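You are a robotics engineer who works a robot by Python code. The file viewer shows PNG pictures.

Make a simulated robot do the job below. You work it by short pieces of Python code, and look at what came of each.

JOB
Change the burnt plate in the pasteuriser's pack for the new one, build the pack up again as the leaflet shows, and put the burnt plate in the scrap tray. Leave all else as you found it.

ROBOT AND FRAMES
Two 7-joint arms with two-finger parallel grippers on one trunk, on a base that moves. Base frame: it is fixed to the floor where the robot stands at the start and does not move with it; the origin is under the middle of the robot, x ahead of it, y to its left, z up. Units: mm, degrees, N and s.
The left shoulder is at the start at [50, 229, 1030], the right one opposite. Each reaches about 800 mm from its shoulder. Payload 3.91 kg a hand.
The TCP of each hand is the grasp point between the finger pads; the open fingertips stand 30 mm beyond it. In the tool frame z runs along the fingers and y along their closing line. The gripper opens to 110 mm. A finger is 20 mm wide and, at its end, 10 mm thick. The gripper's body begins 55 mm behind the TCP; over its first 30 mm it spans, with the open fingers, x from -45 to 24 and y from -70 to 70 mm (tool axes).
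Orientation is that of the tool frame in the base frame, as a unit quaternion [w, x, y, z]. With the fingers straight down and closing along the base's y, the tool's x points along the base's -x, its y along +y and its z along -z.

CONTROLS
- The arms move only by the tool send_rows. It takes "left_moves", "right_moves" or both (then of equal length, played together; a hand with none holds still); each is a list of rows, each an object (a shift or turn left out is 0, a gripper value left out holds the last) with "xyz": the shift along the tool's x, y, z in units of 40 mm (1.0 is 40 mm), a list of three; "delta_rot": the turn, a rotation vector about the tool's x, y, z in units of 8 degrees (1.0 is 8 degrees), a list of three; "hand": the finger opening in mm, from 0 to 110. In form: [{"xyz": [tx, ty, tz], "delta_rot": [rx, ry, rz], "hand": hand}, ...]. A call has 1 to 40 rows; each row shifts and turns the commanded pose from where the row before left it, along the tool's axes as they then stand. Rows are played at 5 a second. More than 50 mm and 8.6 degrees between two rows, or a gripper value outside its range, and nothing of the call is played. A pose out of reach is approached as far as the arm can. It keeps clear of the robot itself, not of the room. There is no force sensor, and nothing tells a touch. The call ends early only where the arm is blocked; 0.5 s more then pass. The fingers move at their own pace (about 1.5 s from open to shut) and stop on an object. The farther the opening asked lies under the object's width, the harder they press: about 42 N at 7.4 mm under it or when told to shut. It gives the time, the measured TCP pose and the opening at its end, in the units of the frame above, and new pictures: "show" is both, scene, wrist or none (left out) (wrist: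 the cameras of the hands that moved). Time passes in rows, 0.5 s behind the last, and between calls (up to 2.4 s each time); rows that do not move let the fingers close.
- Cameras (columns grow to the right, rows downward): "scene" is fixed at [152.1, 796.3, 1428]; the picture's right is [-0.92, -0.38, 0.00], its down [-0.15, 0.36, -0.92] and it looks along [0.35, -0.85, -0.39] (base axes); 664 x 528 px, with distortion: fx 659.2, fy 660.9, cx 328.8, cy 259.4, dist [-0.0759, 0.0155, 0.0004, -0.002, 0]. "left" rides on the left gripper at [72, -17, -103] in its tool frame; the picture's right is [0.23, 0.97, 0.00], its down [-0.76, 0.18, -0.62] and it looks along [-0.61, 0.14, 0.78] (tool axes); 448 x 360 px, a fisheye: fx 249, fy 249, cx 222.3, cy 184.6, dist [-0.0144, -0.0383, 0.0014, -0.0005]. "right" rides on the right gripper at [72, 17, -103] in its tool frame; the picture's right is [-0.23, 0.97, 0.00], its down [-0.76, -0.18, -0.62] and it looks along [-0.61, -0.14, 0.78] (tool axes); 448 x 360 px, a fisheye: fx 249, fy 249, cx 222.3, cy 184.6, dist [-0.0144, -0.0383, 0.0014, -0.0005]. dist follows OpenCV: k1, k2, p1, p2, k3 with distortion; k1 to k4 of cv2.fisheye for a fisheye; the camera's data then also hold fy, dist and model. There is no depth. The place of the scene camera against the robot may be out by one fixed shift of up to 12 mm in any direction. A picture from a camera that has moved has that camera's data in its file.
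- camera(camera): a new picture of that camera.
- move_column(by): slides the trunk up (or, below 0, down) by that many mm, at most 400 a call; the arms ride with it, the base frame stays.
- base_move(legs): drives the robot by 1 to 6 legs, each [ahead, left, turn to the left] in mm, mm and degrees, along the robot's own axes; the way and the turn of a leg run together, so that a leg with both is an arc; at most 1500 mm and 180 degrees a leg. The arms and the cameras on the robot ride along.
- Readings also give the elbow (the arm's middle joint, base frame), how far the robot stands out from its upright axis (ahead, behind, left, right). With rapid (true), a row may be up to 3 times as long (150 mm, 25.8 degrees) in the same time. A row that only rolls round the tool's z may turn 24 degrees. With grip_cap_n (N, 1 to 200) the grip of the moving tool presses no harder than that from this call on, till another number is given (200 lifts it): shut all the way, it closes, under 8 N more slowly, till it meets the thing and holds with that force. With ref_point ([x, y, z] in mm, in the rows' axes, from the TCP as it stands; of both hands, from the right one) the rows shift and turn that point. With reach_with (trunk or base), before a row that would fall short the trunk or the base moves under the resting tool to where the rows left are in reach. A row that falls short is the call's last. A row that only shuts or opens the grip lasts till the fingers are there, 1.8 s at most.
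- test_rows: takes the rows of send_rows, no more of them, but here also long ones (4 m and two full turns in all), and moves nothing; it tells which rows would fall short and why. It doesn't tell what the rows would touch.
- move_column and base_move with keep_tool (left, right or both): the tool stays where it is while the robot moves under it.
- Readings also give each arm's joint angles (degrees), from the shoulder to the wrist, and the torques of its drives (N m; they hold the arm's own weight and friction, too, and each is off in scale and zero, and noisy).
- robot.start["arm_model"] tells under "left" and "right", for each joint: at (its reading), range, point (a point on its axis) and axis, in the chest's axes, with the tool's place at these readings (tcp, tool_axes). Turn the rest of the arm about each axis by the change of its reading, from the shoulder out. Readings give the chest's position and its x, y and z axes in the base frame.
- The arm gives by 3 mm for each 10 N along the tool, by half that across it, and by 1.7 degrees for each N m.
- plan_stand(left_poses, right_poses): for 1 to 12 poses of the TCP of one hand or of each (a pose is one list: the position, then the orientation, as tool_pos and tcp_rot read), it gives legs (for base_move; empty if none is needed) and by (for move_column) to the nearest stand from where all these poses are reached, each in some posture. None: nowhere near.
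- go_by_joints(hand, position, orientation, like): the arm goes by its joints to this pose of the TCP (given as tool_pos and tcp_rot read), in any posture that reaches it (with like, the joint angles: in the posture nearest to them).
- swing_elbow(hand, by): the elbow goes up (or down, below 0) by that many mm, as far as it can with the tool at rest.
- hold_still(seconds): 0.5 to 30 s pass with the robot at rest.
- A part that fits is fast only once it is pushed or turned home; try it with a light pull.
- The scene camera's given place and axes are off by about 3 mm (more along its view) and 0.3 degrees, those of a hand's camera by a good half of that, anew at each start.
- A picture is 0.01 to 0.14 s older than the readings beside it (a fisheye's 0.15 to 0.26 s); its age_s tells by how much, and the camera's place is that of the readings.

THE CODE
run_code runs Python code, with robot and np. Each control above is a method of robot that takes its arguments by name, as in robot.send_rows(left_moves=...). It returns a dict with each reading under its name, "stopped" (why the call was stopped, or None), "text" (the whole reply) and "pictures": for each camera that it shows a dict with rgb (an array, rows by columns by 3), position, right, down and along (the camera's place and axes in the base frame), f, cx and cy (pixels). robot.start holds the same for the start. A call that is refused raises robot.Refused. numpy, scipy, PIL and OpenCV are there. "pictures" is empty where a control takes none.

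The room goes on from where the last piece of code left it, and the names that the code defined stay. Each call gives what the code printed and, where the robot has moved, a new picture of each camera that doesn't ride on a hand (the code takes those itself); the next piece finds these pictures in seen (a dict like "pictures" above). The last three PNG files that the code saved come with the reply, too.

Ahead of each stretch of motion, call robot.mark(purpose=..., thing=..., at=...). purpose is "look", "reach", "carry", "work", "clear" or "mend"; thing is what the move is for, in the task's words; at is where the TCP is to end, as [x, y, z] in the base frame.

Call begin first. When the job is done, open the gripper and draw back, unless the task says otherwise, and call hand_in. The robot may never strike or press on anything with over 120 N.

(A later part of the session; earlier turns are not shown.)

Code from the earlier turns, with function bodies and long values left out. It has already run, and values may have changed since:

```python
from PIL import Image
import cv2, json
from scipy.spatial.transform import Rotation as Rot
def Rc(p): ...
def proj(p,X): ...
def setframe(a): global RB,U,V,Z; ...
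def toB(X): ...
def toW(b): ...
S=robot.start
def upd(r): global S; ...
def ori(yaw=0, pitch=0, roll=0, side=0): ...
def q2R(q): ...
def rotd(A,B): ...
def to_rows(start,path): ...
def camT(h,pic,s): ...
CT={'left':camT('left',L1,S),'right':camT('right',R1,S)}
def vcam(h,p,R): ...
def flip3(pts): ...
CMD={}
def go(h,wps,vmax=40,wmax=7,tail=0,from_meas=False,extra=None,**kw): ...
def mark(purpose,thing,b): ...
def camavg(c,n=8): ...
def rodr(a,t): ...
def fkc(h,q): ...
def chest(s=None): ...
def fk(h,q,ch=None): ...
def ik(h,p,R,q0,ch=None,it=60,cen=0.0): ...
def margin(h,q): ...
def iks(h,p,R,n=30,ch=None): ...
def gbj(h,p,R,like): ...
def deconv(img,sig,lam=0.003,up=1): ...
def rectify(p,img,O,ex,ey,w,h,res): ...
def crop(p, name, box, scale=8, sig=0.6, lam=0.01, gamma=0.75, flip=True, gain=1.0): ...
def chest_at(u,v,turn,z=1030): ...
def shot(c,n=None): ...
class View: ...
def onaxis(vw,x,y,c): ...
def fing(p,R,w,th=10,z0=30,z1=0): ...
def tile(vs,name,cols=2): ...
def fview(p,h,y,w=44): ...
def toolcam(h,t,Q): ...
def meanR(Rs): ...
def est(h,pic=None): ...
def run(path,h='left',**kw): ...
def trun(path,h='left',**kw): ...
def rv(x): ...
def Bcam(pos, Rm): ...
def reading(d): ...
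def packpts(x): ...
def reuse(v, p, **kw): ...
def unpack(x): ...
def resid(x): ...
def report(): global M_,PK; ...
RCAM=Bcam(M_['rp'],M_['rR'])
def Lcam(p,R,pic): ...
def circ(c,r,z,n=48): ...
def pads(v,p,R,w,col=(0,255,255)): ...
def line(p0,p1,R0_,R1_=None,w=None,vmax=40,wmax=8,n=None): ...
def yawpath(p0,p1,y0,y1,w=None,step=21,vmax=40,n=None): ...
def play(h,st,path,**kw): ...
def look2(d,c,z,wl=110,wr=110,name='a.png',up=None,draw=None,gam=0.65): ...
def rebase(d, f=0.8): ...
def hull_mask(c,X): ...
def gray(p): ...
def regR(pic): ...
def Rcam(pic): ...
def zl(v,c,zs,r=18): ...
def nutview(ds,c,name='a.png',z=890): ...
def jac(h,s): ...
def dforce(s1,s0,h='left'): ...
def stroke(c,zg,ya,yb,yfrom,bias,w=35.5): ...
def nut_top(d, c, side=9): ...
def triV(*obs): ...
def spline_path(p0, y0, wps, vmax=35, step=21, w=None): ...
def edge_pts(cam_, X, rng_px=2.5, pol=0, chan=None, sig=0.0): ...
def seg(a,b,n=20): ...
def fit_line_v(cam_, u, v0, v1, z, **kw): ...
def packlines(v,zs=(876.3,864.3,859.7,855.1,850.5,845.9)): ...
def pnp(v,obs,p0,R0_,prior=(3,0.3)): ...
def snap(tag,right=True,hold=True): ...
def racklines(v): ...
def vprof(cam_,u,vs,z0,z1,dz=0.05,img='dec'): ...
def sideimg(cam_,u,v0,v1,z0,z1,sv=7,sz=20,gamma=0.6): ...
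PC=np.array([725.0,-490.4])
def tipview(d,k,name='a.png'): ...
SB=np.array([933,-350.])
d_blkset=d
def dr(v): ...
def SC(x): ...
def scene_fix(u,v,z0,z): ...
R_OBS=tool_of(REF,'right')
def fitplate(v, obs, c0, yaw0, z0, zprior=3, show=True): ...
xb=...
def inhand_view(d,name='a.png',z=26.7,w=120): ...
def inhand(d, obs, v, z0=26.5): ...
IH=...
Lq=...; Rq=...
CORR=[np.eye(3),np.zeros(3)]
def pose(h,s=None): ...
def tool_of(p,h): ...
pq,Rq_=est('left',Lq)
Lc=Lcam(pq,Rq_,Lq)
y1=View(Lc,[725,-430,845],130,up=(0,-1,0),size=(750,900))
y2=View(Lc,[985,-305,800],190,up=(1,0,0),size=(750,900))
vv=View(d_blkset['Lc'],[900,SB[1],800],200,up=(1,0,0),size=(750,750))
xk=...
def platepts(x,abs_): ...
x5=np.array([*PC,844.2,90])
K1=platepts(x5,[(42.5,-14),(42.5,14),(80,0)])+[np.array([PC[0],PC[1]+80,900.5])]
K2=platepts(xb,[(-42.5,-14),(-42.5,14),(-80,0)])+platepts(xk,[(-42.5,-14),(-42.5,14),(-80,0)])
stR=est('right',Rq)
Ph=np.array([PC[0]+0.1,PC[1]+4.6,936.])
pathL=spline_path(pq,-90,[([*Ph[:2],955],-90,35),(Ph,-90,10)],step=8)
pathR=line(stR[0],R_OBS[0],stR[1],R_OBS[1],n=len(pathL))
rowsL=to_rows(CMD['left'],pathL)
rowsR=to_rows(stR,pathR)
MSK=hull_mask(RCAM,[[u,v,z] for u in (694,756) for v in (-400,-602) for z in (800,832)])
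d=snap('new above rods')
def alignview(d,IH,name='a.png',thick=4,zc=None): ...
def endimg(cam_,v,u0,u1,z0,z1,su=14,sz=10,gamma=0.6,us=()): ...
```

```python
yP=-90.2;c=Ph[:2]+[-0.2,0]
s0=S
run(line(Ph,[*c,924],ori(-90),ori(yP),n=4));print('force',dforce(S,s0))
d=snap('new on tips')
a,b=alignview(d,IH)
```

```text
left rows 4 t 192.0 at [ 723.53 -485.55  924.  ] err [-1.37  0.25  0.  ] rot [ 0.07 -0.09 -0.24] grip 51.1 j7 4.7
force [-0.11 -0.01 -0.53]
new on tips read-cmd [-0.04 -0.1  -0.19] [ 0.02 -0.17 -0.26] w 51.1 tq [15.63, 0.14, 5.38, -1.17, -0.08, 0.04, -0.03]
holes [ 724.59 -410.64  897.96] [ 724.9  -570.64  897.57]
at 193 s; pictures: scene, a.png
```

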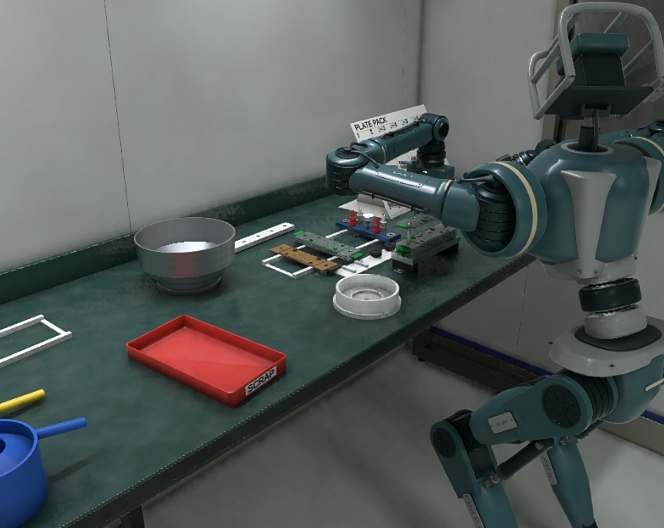

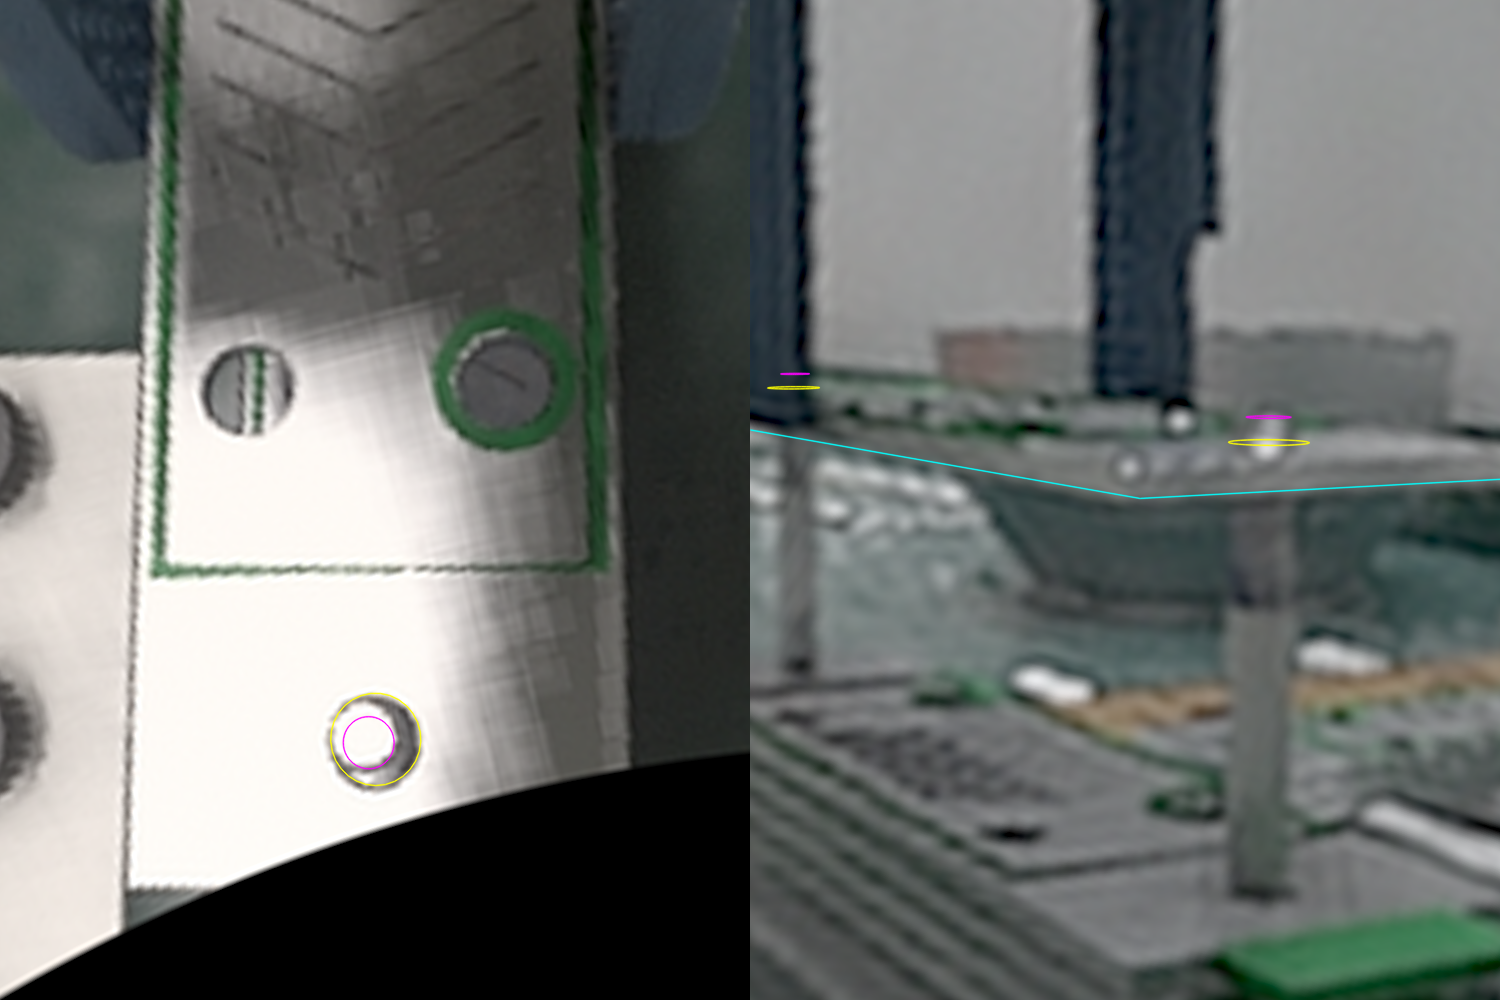

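```python
s0=S;c=c+[0.2,0.2]
Pd=np.array([*c,874.3])
run(spline_path(CMD['left'][0],yP,[([*c,882],yP,14),(Pd,yP,5)]));print('force',dforce(S,s0))
d=snap('new down');d_newdown=d
a=View(d['Lc'],[PC[0],-455,850],110,up=(0,-1,0),size=(750,900))
b=View(d['Rc'],[PC[0]-10,-520,850],130,size=(750,900),gamma=0.6)
tile([a,b],'a.png')
Image.fromarray(np.vstack([sideimg(x['Rc'],699,-390,-600,830,862,sz=16) for x in (d,)])).save('b.png')
```

```text
left rows 6 t 193.9 at [ 723.51 -484.92  875.  ] err [-1.59  0.68  0.7 ] rot [ 0.09  0.07 -0.24] grip 51.1 j7 5.0
force [-1.83  0.58 -2.44]
new down read-cmd [-0.42  0.34  1.77] [ 0.08 -0.11 -0.23] w 51.1 tq [14.71, 0.32, 4.84, -0.43, 0.0, 0.0, -0.05]
at 194 s; pictures: scene, a.png, b.png
```

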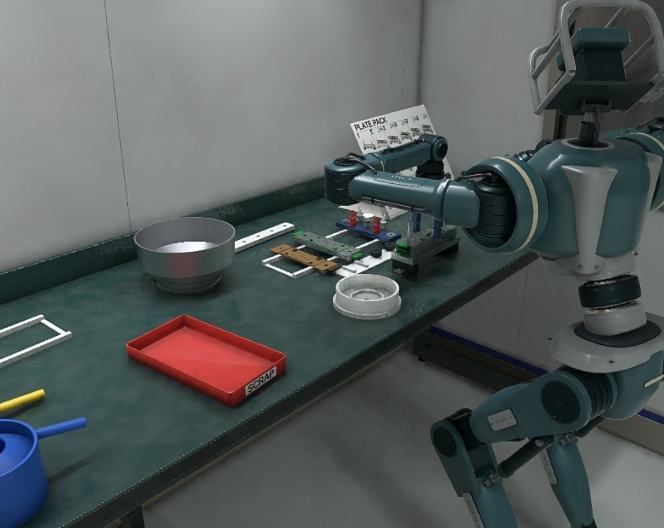

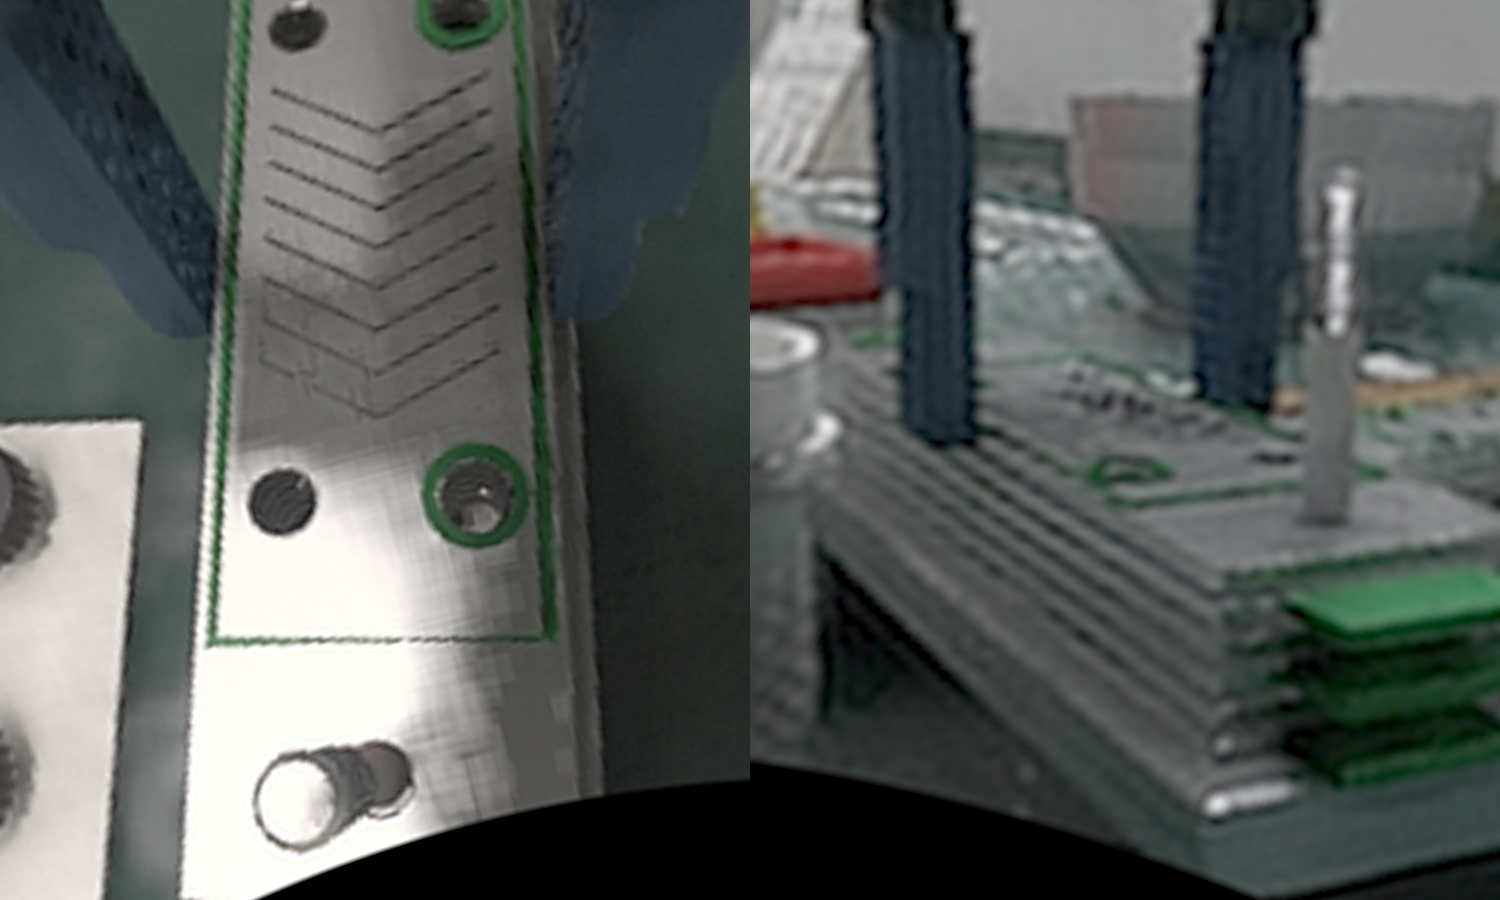

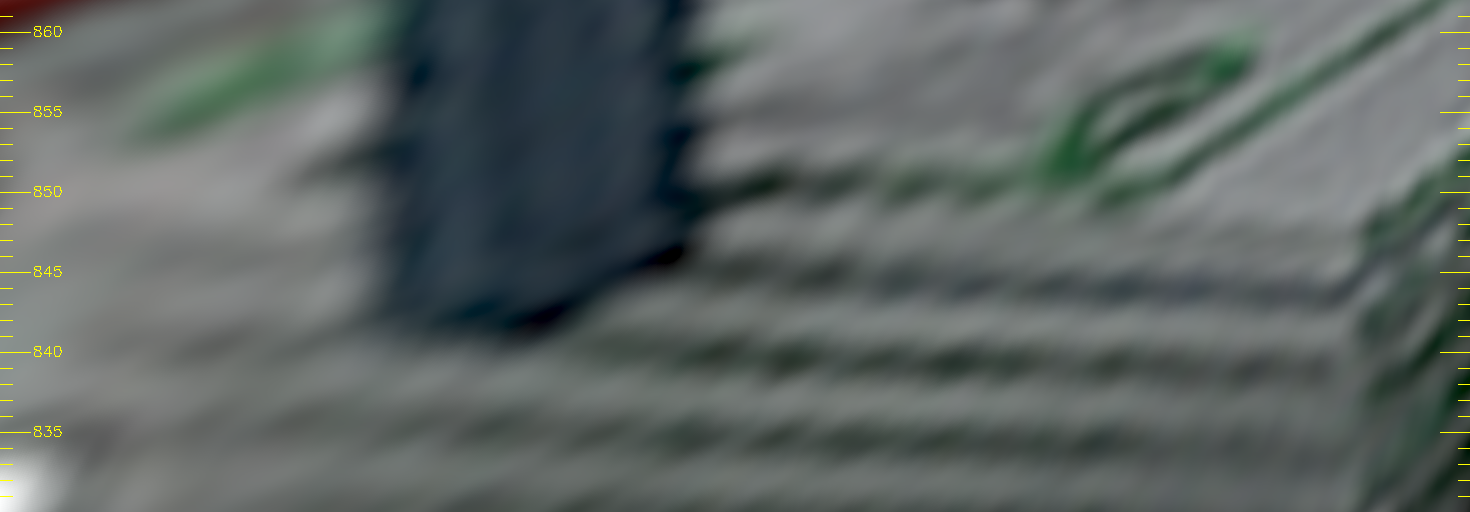

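```python
mark('clear','new plate',[*c,940])
Pd2=Pd+[0,0,1]
run([(Pd2,ori(yP),62)])
yB=xk[3]-180;tB=np.radians(yB)
PB=np.array([xk[0]-4.3*np.cos(tB),xk[1]-4.3*np.sin(tB),823.3]);print(PB,yB)
mark('reach','three good plates',PB)
path=spline_path(Pd2,yP,[([*c,900],yP,20),([*c,942],-88),([880,-385,935],-20),([*PB[:2],880],yB),([*PB[:2],842],yB,25)],step=8.2,vmax=40)
print(len(path),trun(path))
run(path)
d=snap('above block')
a=View(d['Lc'],[xk[0]-30,xk[1],806],120,up=(1,0,0),size=(750,1100));pads(a,*d['rd'],d['w'])
a.dots(platepts(xk,[(-42.5,-14),(-42.5,14),(42.5,-14),(42.5,14),(80,0)]))
b=View(d['Rc'],[PC[0]-10,-520,850],130,size=(750,1100),gamma=0.6)
tile([a,b],'a.png')
Image.fromarray(np.vstack([sideimg(x['Rc'],699,-390,-600,820,862,sz=16) for x in (d,)])).save('b.png')
```

```text
left rows 1 t 195.0 at [ 723.51 -484.92  874.9 ] err [-1.59  0.68 -0.4 ] rot [ 0.16 -0.03  0.18] grip 62.1 j7 4.4
[ 933.6  -350.73  823.3 ] -0.6883626628868171
16 every row is in reach
left rows 16 t 198.6 at [ 933.47 -351.78  842.9 ] err [-0.14 -1.05  0.9 ] rot [0.04 0.23 0.12] grip 62.1 j7 46.7
above block read-cmd [-0.87 -0.85  1.06] [0.13 0.07 0.14] w 62.1 tq [18.51, 0.23, 4.99, -0.04, -0.03, 0.07, -0.04]
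at 199 s; pictures: scene, a.png, b.png
```

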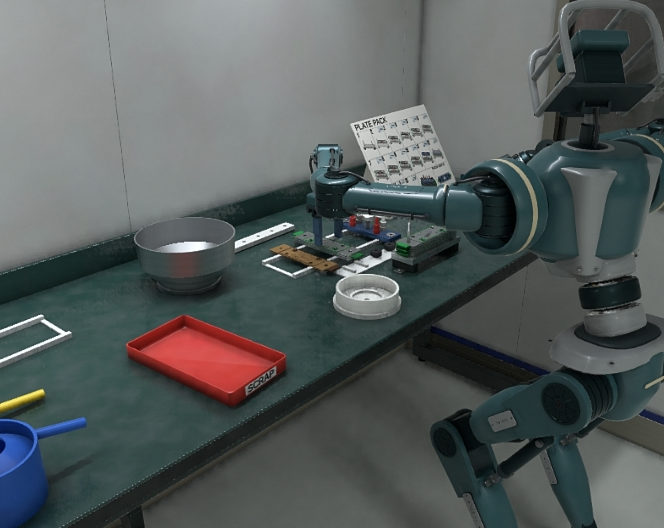

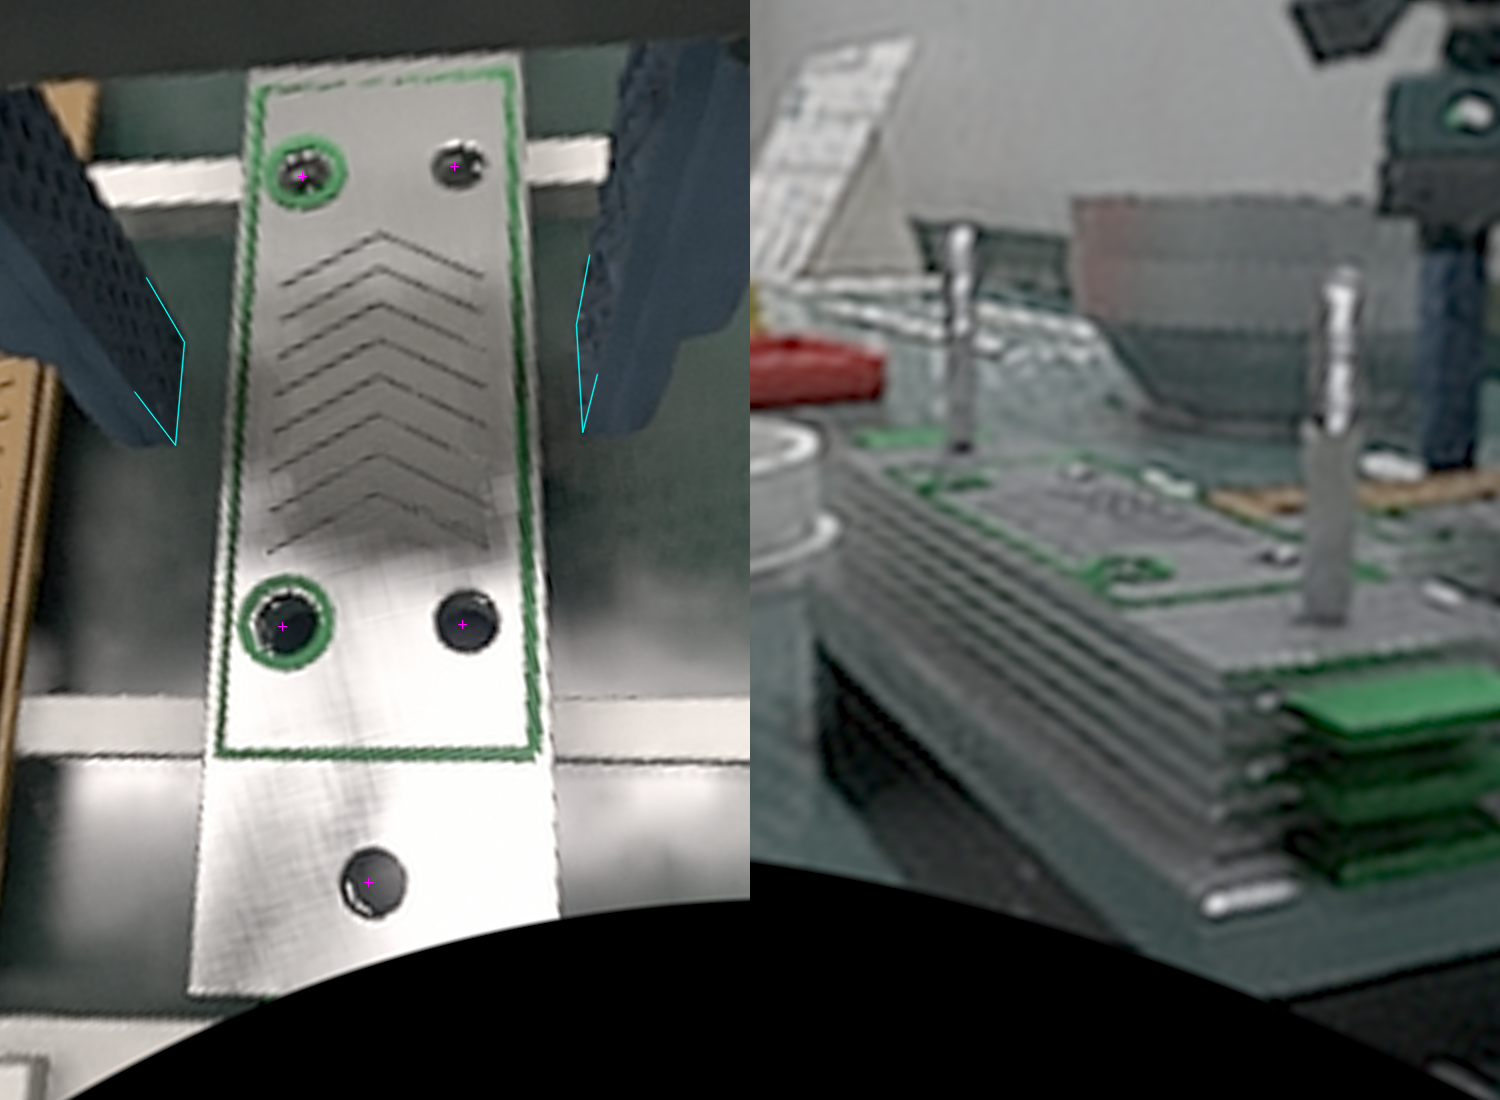

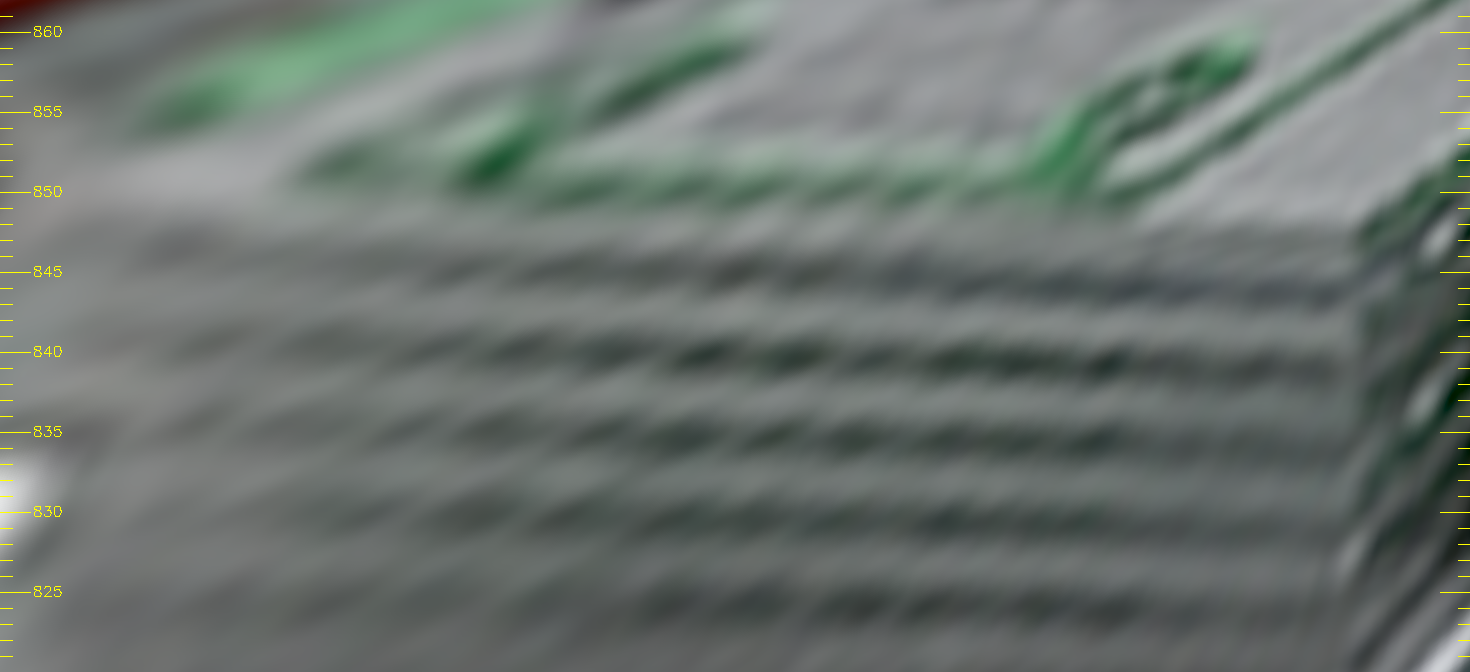

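```python
xk2=fitplate(a,[((-42.5,-14),(305,173)),((-42.5,14),(459,164)),((42.5,-14),(286,622)),((42.5,14),(467,621)),((80,0),(374,883))],xk,179.3,806.8,zprior=0.7)
rebase(d,0.9)
yB=xk2[3]-180;tB=np.radians(yB)
PB=np.array([xk2[0]-4.3*np.cos(tB),xk2[1]-4.3*np.sin(tB),xk2[2]+16.4]);print(PB,yB)
run(line(CMD['left'][0],PB,CMD['left'][1],ori(yB),vmax=10))
d=snap('at block',right=False)
a=inhand_view(d,z=16.5)
```

```text
plate [ 938.15 -351.57  807.25  179.34] res [-0.15  0.07  0.13  0.32 -0.12 -0.63  0.04 -0.24  0.07  0.59]
[ 933.85 -351.52  823.65] -0.6550737992741062
left rows 4 t 200.1 at [ 933.12 -350.85  823.1 ] err [-0.73  0.68 -0.55] rot [0.13 0.09 0.15] grip 62.1 j7 46.5
at block read-cmd [-0.76  0.48  0.01] [0.1  0.07 0.14] w 62.1 tq [18.36, 0.58, 5.1, 0.04, -0.03, 0.06, -0.02]
at 201 s; pictures: scene, a.png
```

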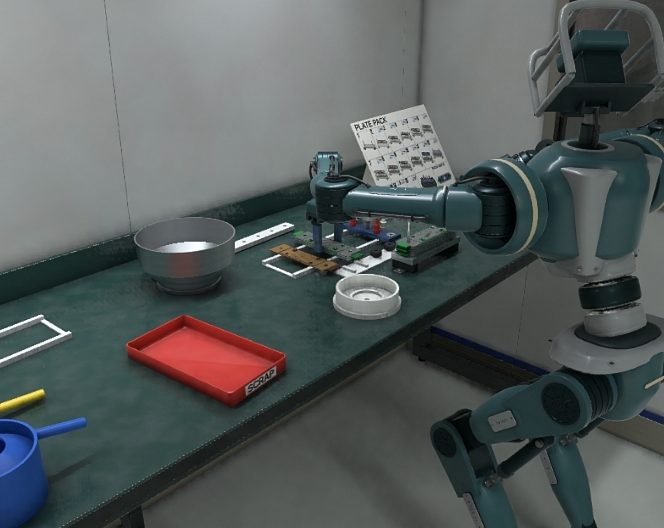

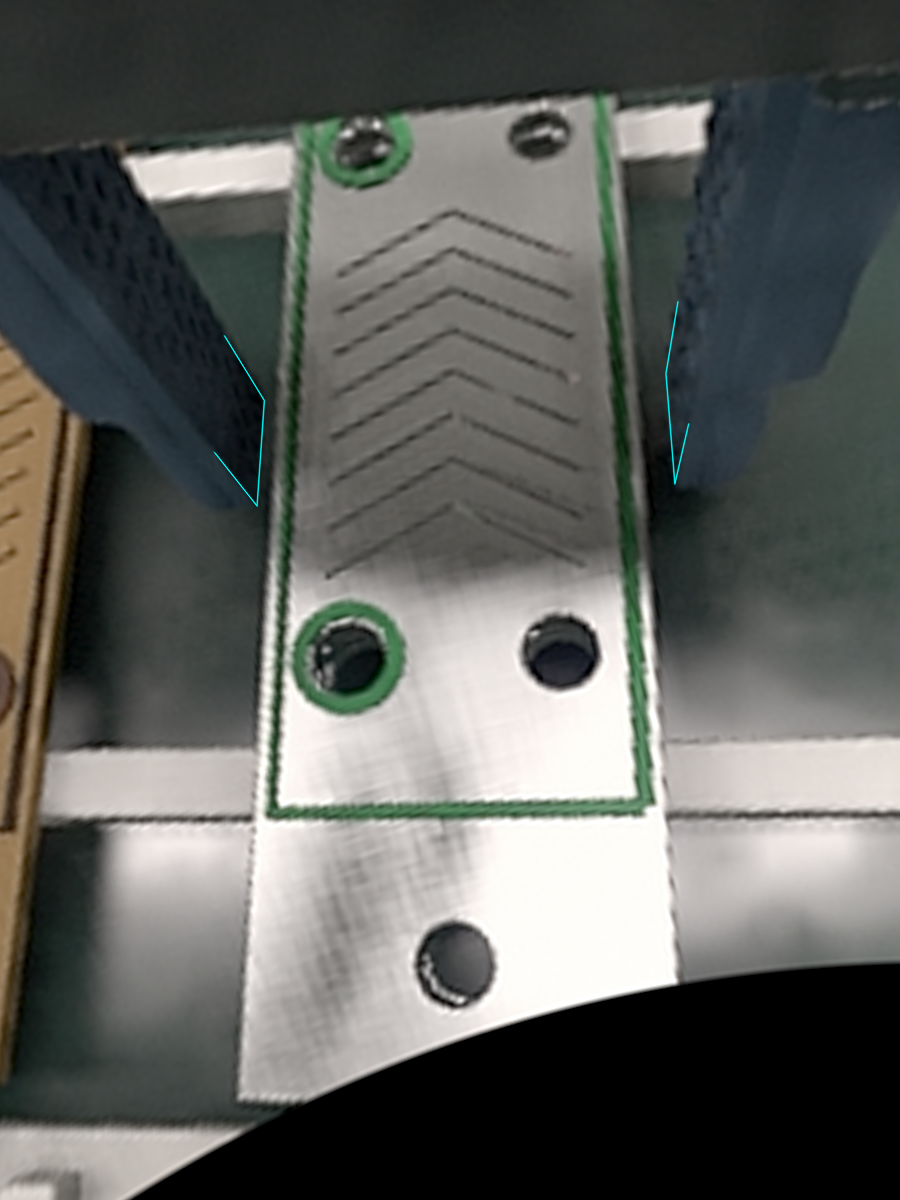

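```python
inhand(d,[((-42.5,-14),(363,142)),((-42.5,14),(540,133)),((42.5,-14),(349,657)),((42.5,14),(561,651)),((80,0),(456,965))],a,z0=16.5)
run([(PB,ori(yB),0)])
mark('carry','three good plates',[Ph[0],Ph[1],881])
s0=S
run(line(PB,PB+[0,0,25],ori(yB),n=3));print(dforce(S,s0))
d=snap('block lifted')
a=inhand_view(d,z=16.5)
View(d['Rc'],[935,-350,815],220,size=(1200,700),gamma=0.6).save('b.png')
S4=shot('scene',6);View(S4,[935,-350,815],300,size=(1200,700)).save('c.png');
```

```text
inhand [-4.78 -0.36 16.27 -0.24  0.27] res [-0.12 -0.89 -0.12  1.05  0.27 -0.45 -0.2  -0.08  0.08  0.44]
left rows 1 t 201.6 at [ 933.25 -350.9   823.2 ] err [-0.6   0.62 -0.45] rot [-0.02 -0.11 -0.19] grip 51.6 j7 47.2
left rows 3 t 202.5 at [ 934.35 -350.71  847.7 ] err [ 0.5   0.81 -0.95] rot [ 0.    0.   -0.19] grip 51.6 j7 47.1
[-1.13  1.42  6.06]
block lifted read-cmd [ 0.54  1.1  -0.28] [ 0.01 -0.02 -0.32] w 51.6 tq [19.09, 0.84, 5.6, 0.16, -0.05, 0.08, -0.04]
at 203 s; pictures: scene, a.png, b.png, c.png
```

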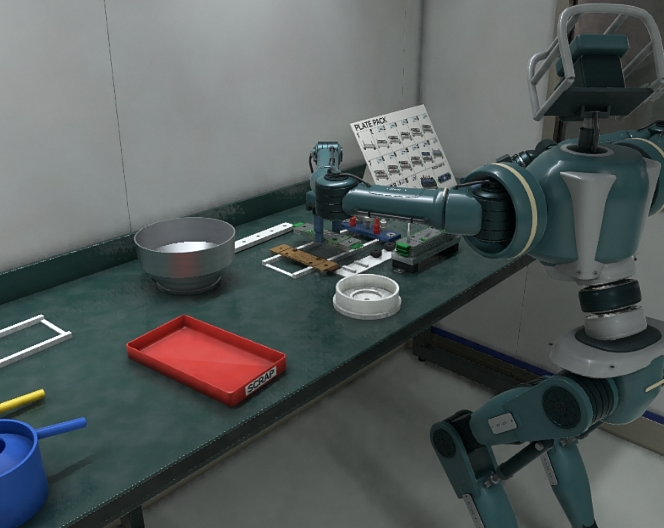

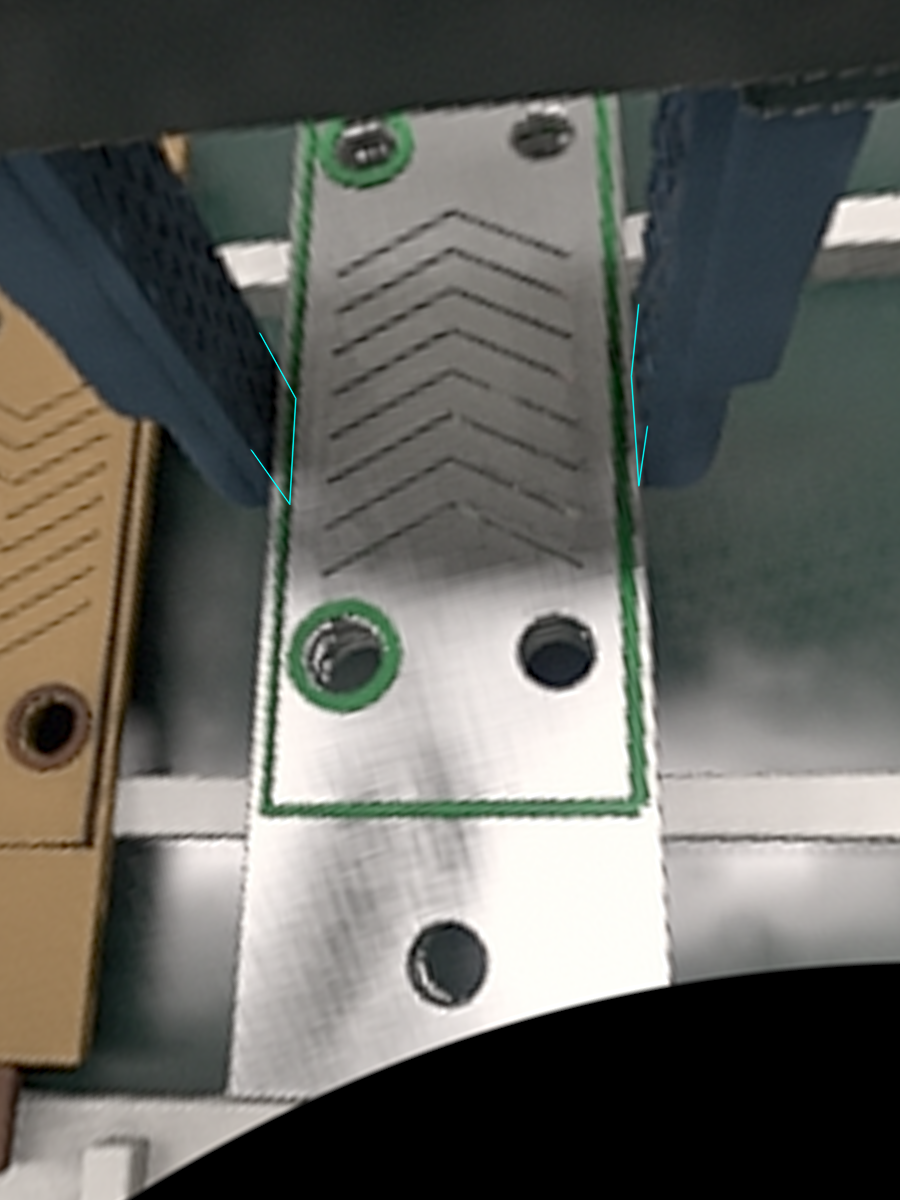

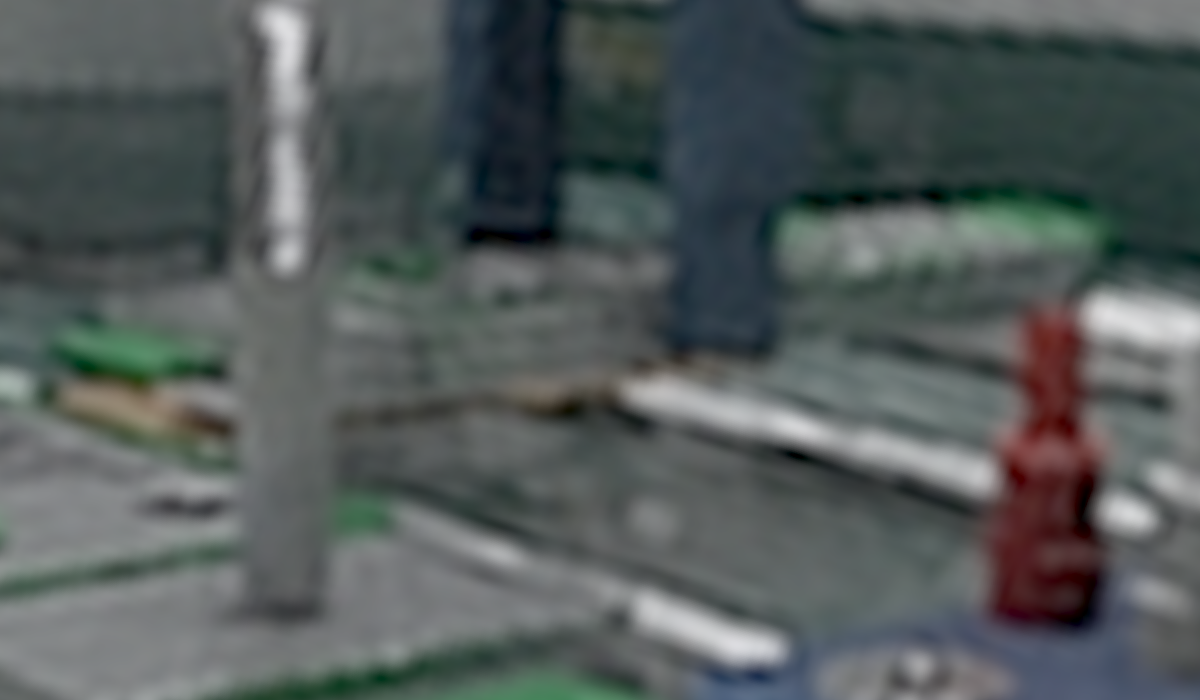

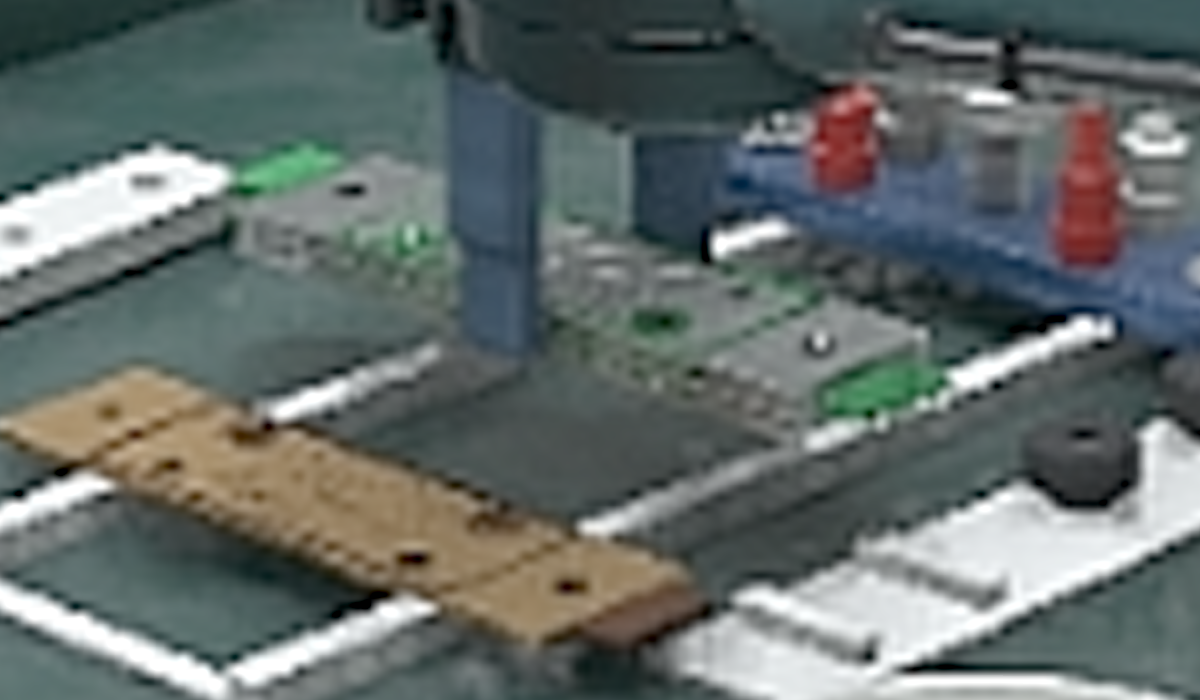

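```python
IH=inhand(d,[((-42.5,-14),(365,143)),((-42.5,14),(542,133)),((42.5,-14),(345,656)),((42.5,14),(557,651)),((80,0),(448,964))],a,z0=16.3)
def target_for(IH,yaw_pack=-0.1,pc=(725.1,-490.4)):
    t,Q=IH;yaw=-90+yaw_pack+np.degrees(Rot.from_matrix(Q).as_rotvec()[2]);R=ori(yaw)
    return np.array(pc)-(R@t)[:2],yaw
c,yP=target_for(IH);print(c,yP)
path=spline_path(CMD['left'][0],yB,[([*PB[:2],880],yB,25),([900,-370,925],-12,35),([770,-462,955],-75,35),([*c,953],yP,25),([*c,936],yP,10)],step=8)
print(len(path),trun(path))
run(path)
d=snap('block above rods');d_b1=d
a,b=alignview(d,IH,thick=14)
Image.fromarray(endimg(d['Rc'],-585.8,675,775,830,935,us=(699,751))).save('b.png')
```

```text
inhand [-4.88 -0.22 16.39  0.3   0.37] res [-0.18 -0.61 -0.02  0.86  0.22 -0.34 -0.09 -0.2   0.    0.39]
[ 725.3  -485.52] -89.79610176828267
16 every row is in reach
left rows 16 t 206.6 at [ 725.02 -484.68  933.9 ] err [-0.28  0.85 -2.1 ] rot [-0.23  0.12 -0.41] grip 51.6 j7 4.8
block above rods read-cmd [ 0.66 -0.4  -1.41] [-0.2   0.13 -0.36] w 51.6 tq [16.12, 0.16, 5.96, -0.88, -0.03, 0.04, 0.01]
holes [ 725.48 -410.76  918.89] [ 726.21 -570.76  917.49]
at 207 s; pictures: scene, a.png, b.png
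```

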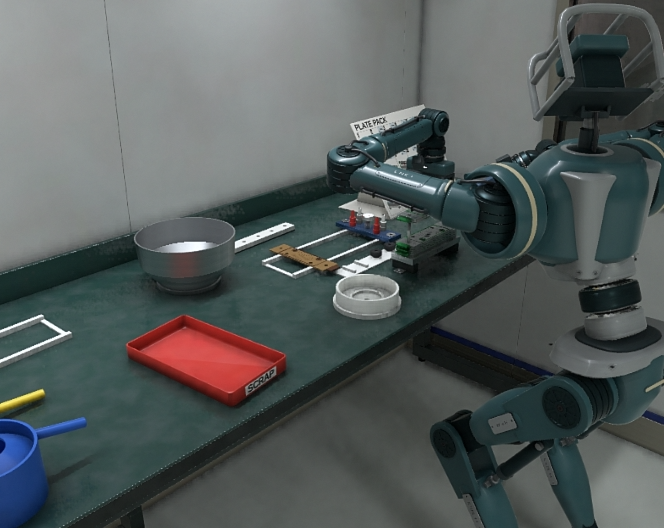

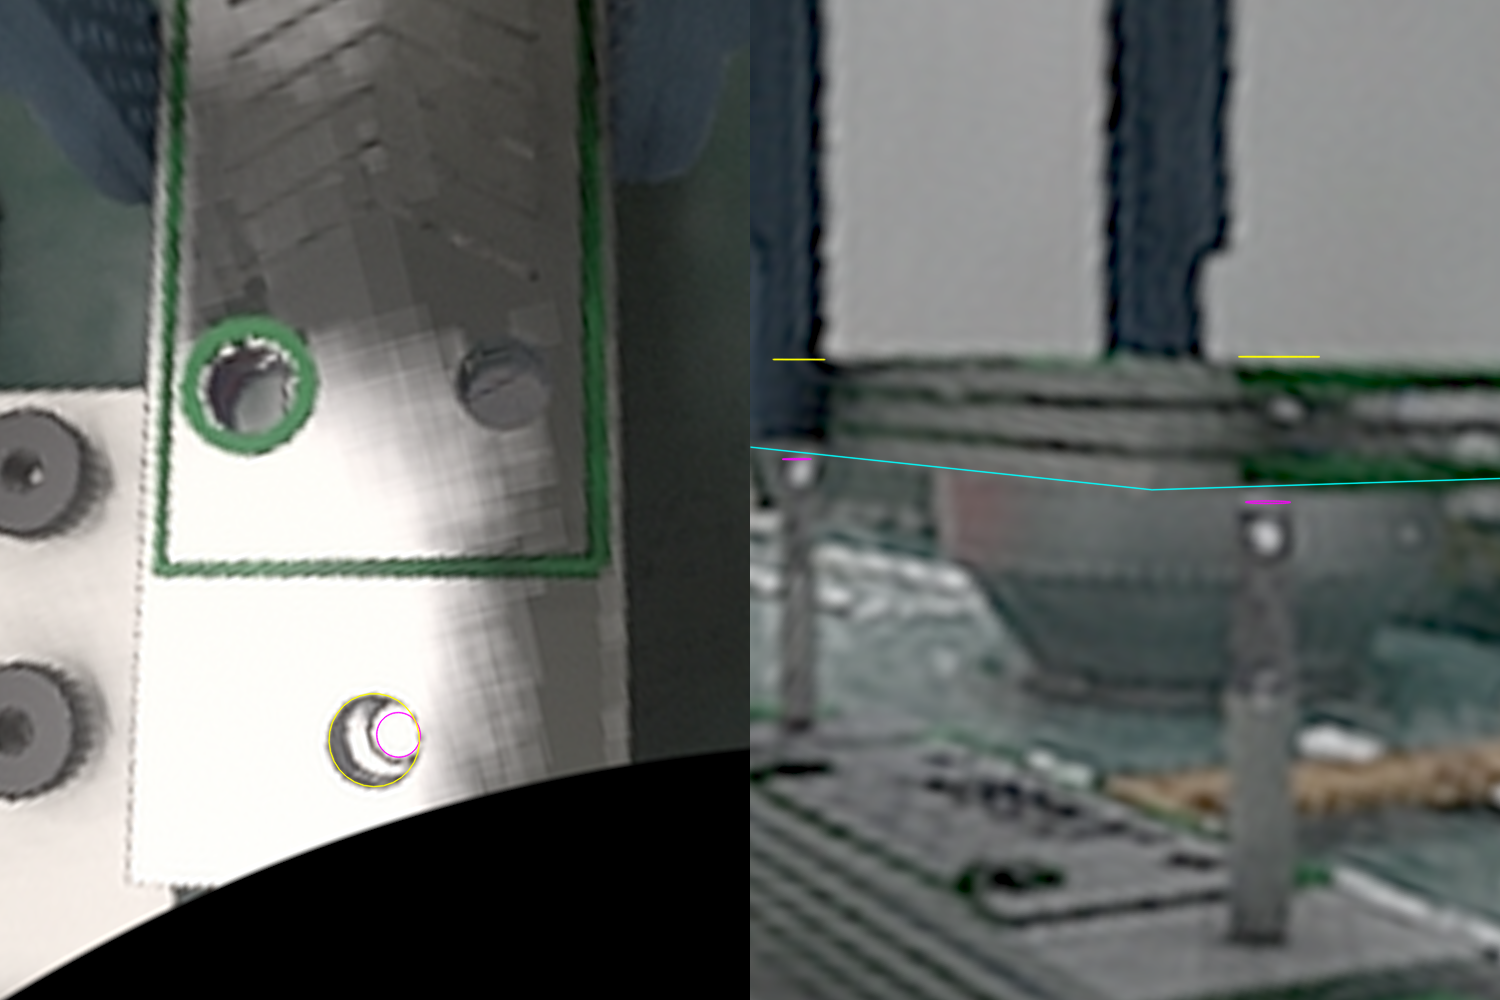

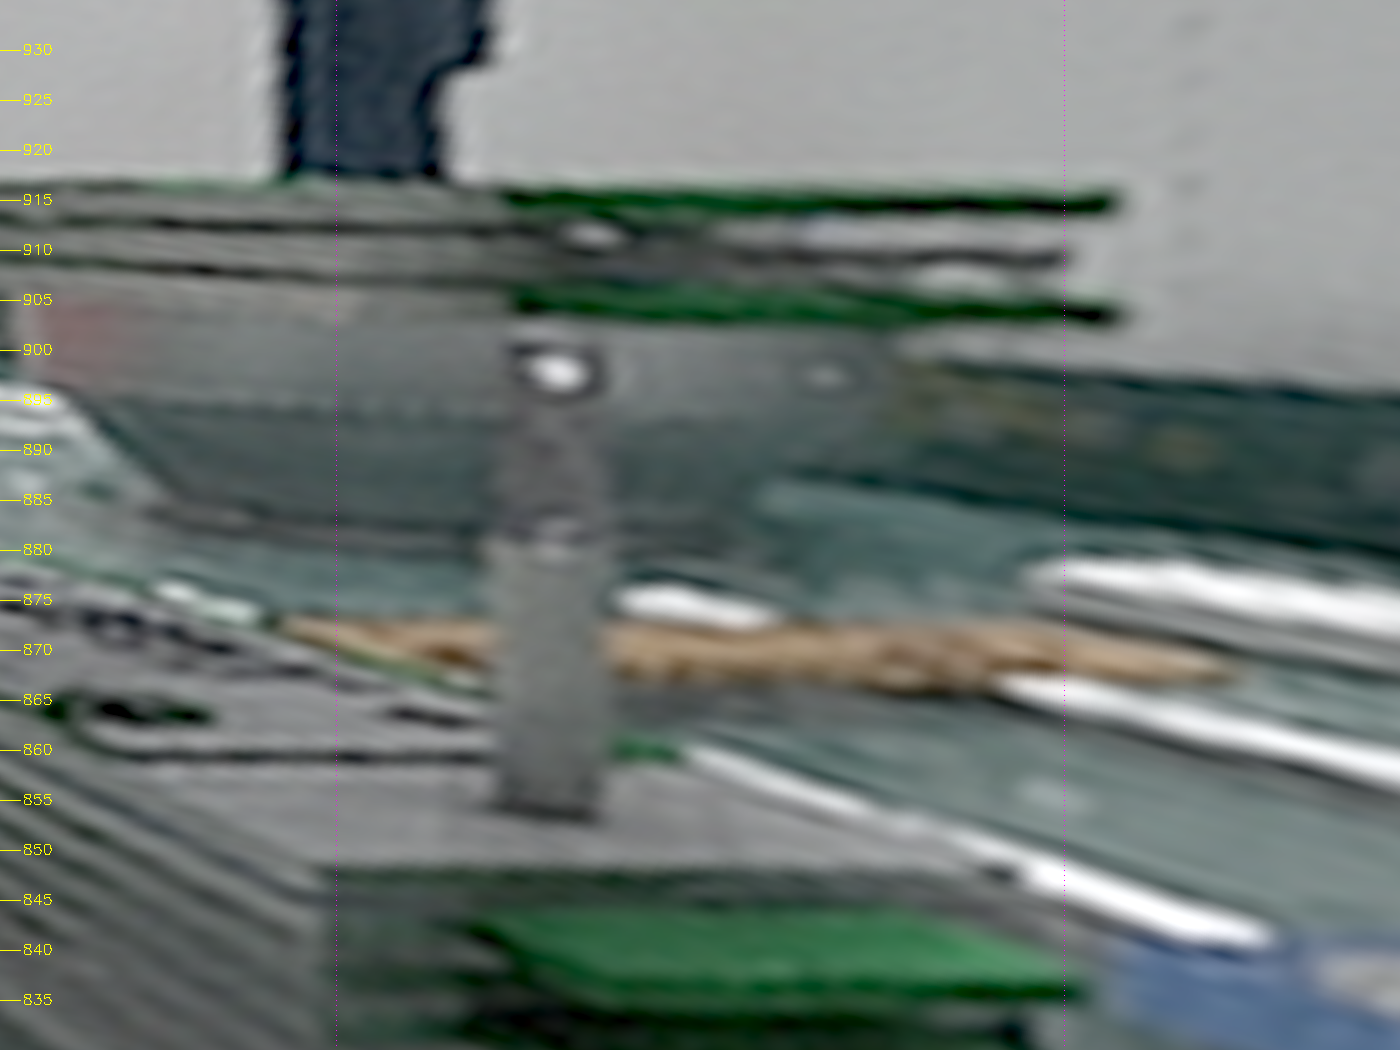

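```python
c=c+[-0.9,0.35];yP2=yP-0.35
s0=S
run([(np.array([*c,936]),ori(yP2),None)]+line([*c,936],[*c,924],ori(yP2),n=4));print('force',dforce(S,s0))
d=snap('block on tips')
a,b=alignview(d,IH,thick=14)
```

```text
left rows 5 t 208.3 at [ 724.4  -486.19  923.6 ] err [ 0.   -1.01 -0.4 ] rot [ 0.03  0.16 -0.02] grip 51.6 j7 4.4
force [-0.3  -0.34 -0.5 ]
block on tips read-cmd [ 1.51 -0.61 -0.19] [-0.05  0.09 -0.1 ] w 51.6 tq [16.53, -0.1, 5.92, -1.21, -0.07, 0.02, -0.01]
holes [ 726.19 -410.64  908.05] [ 725.21 -570.63  906.77]
at 209 s; pictures: scene, a.png
```

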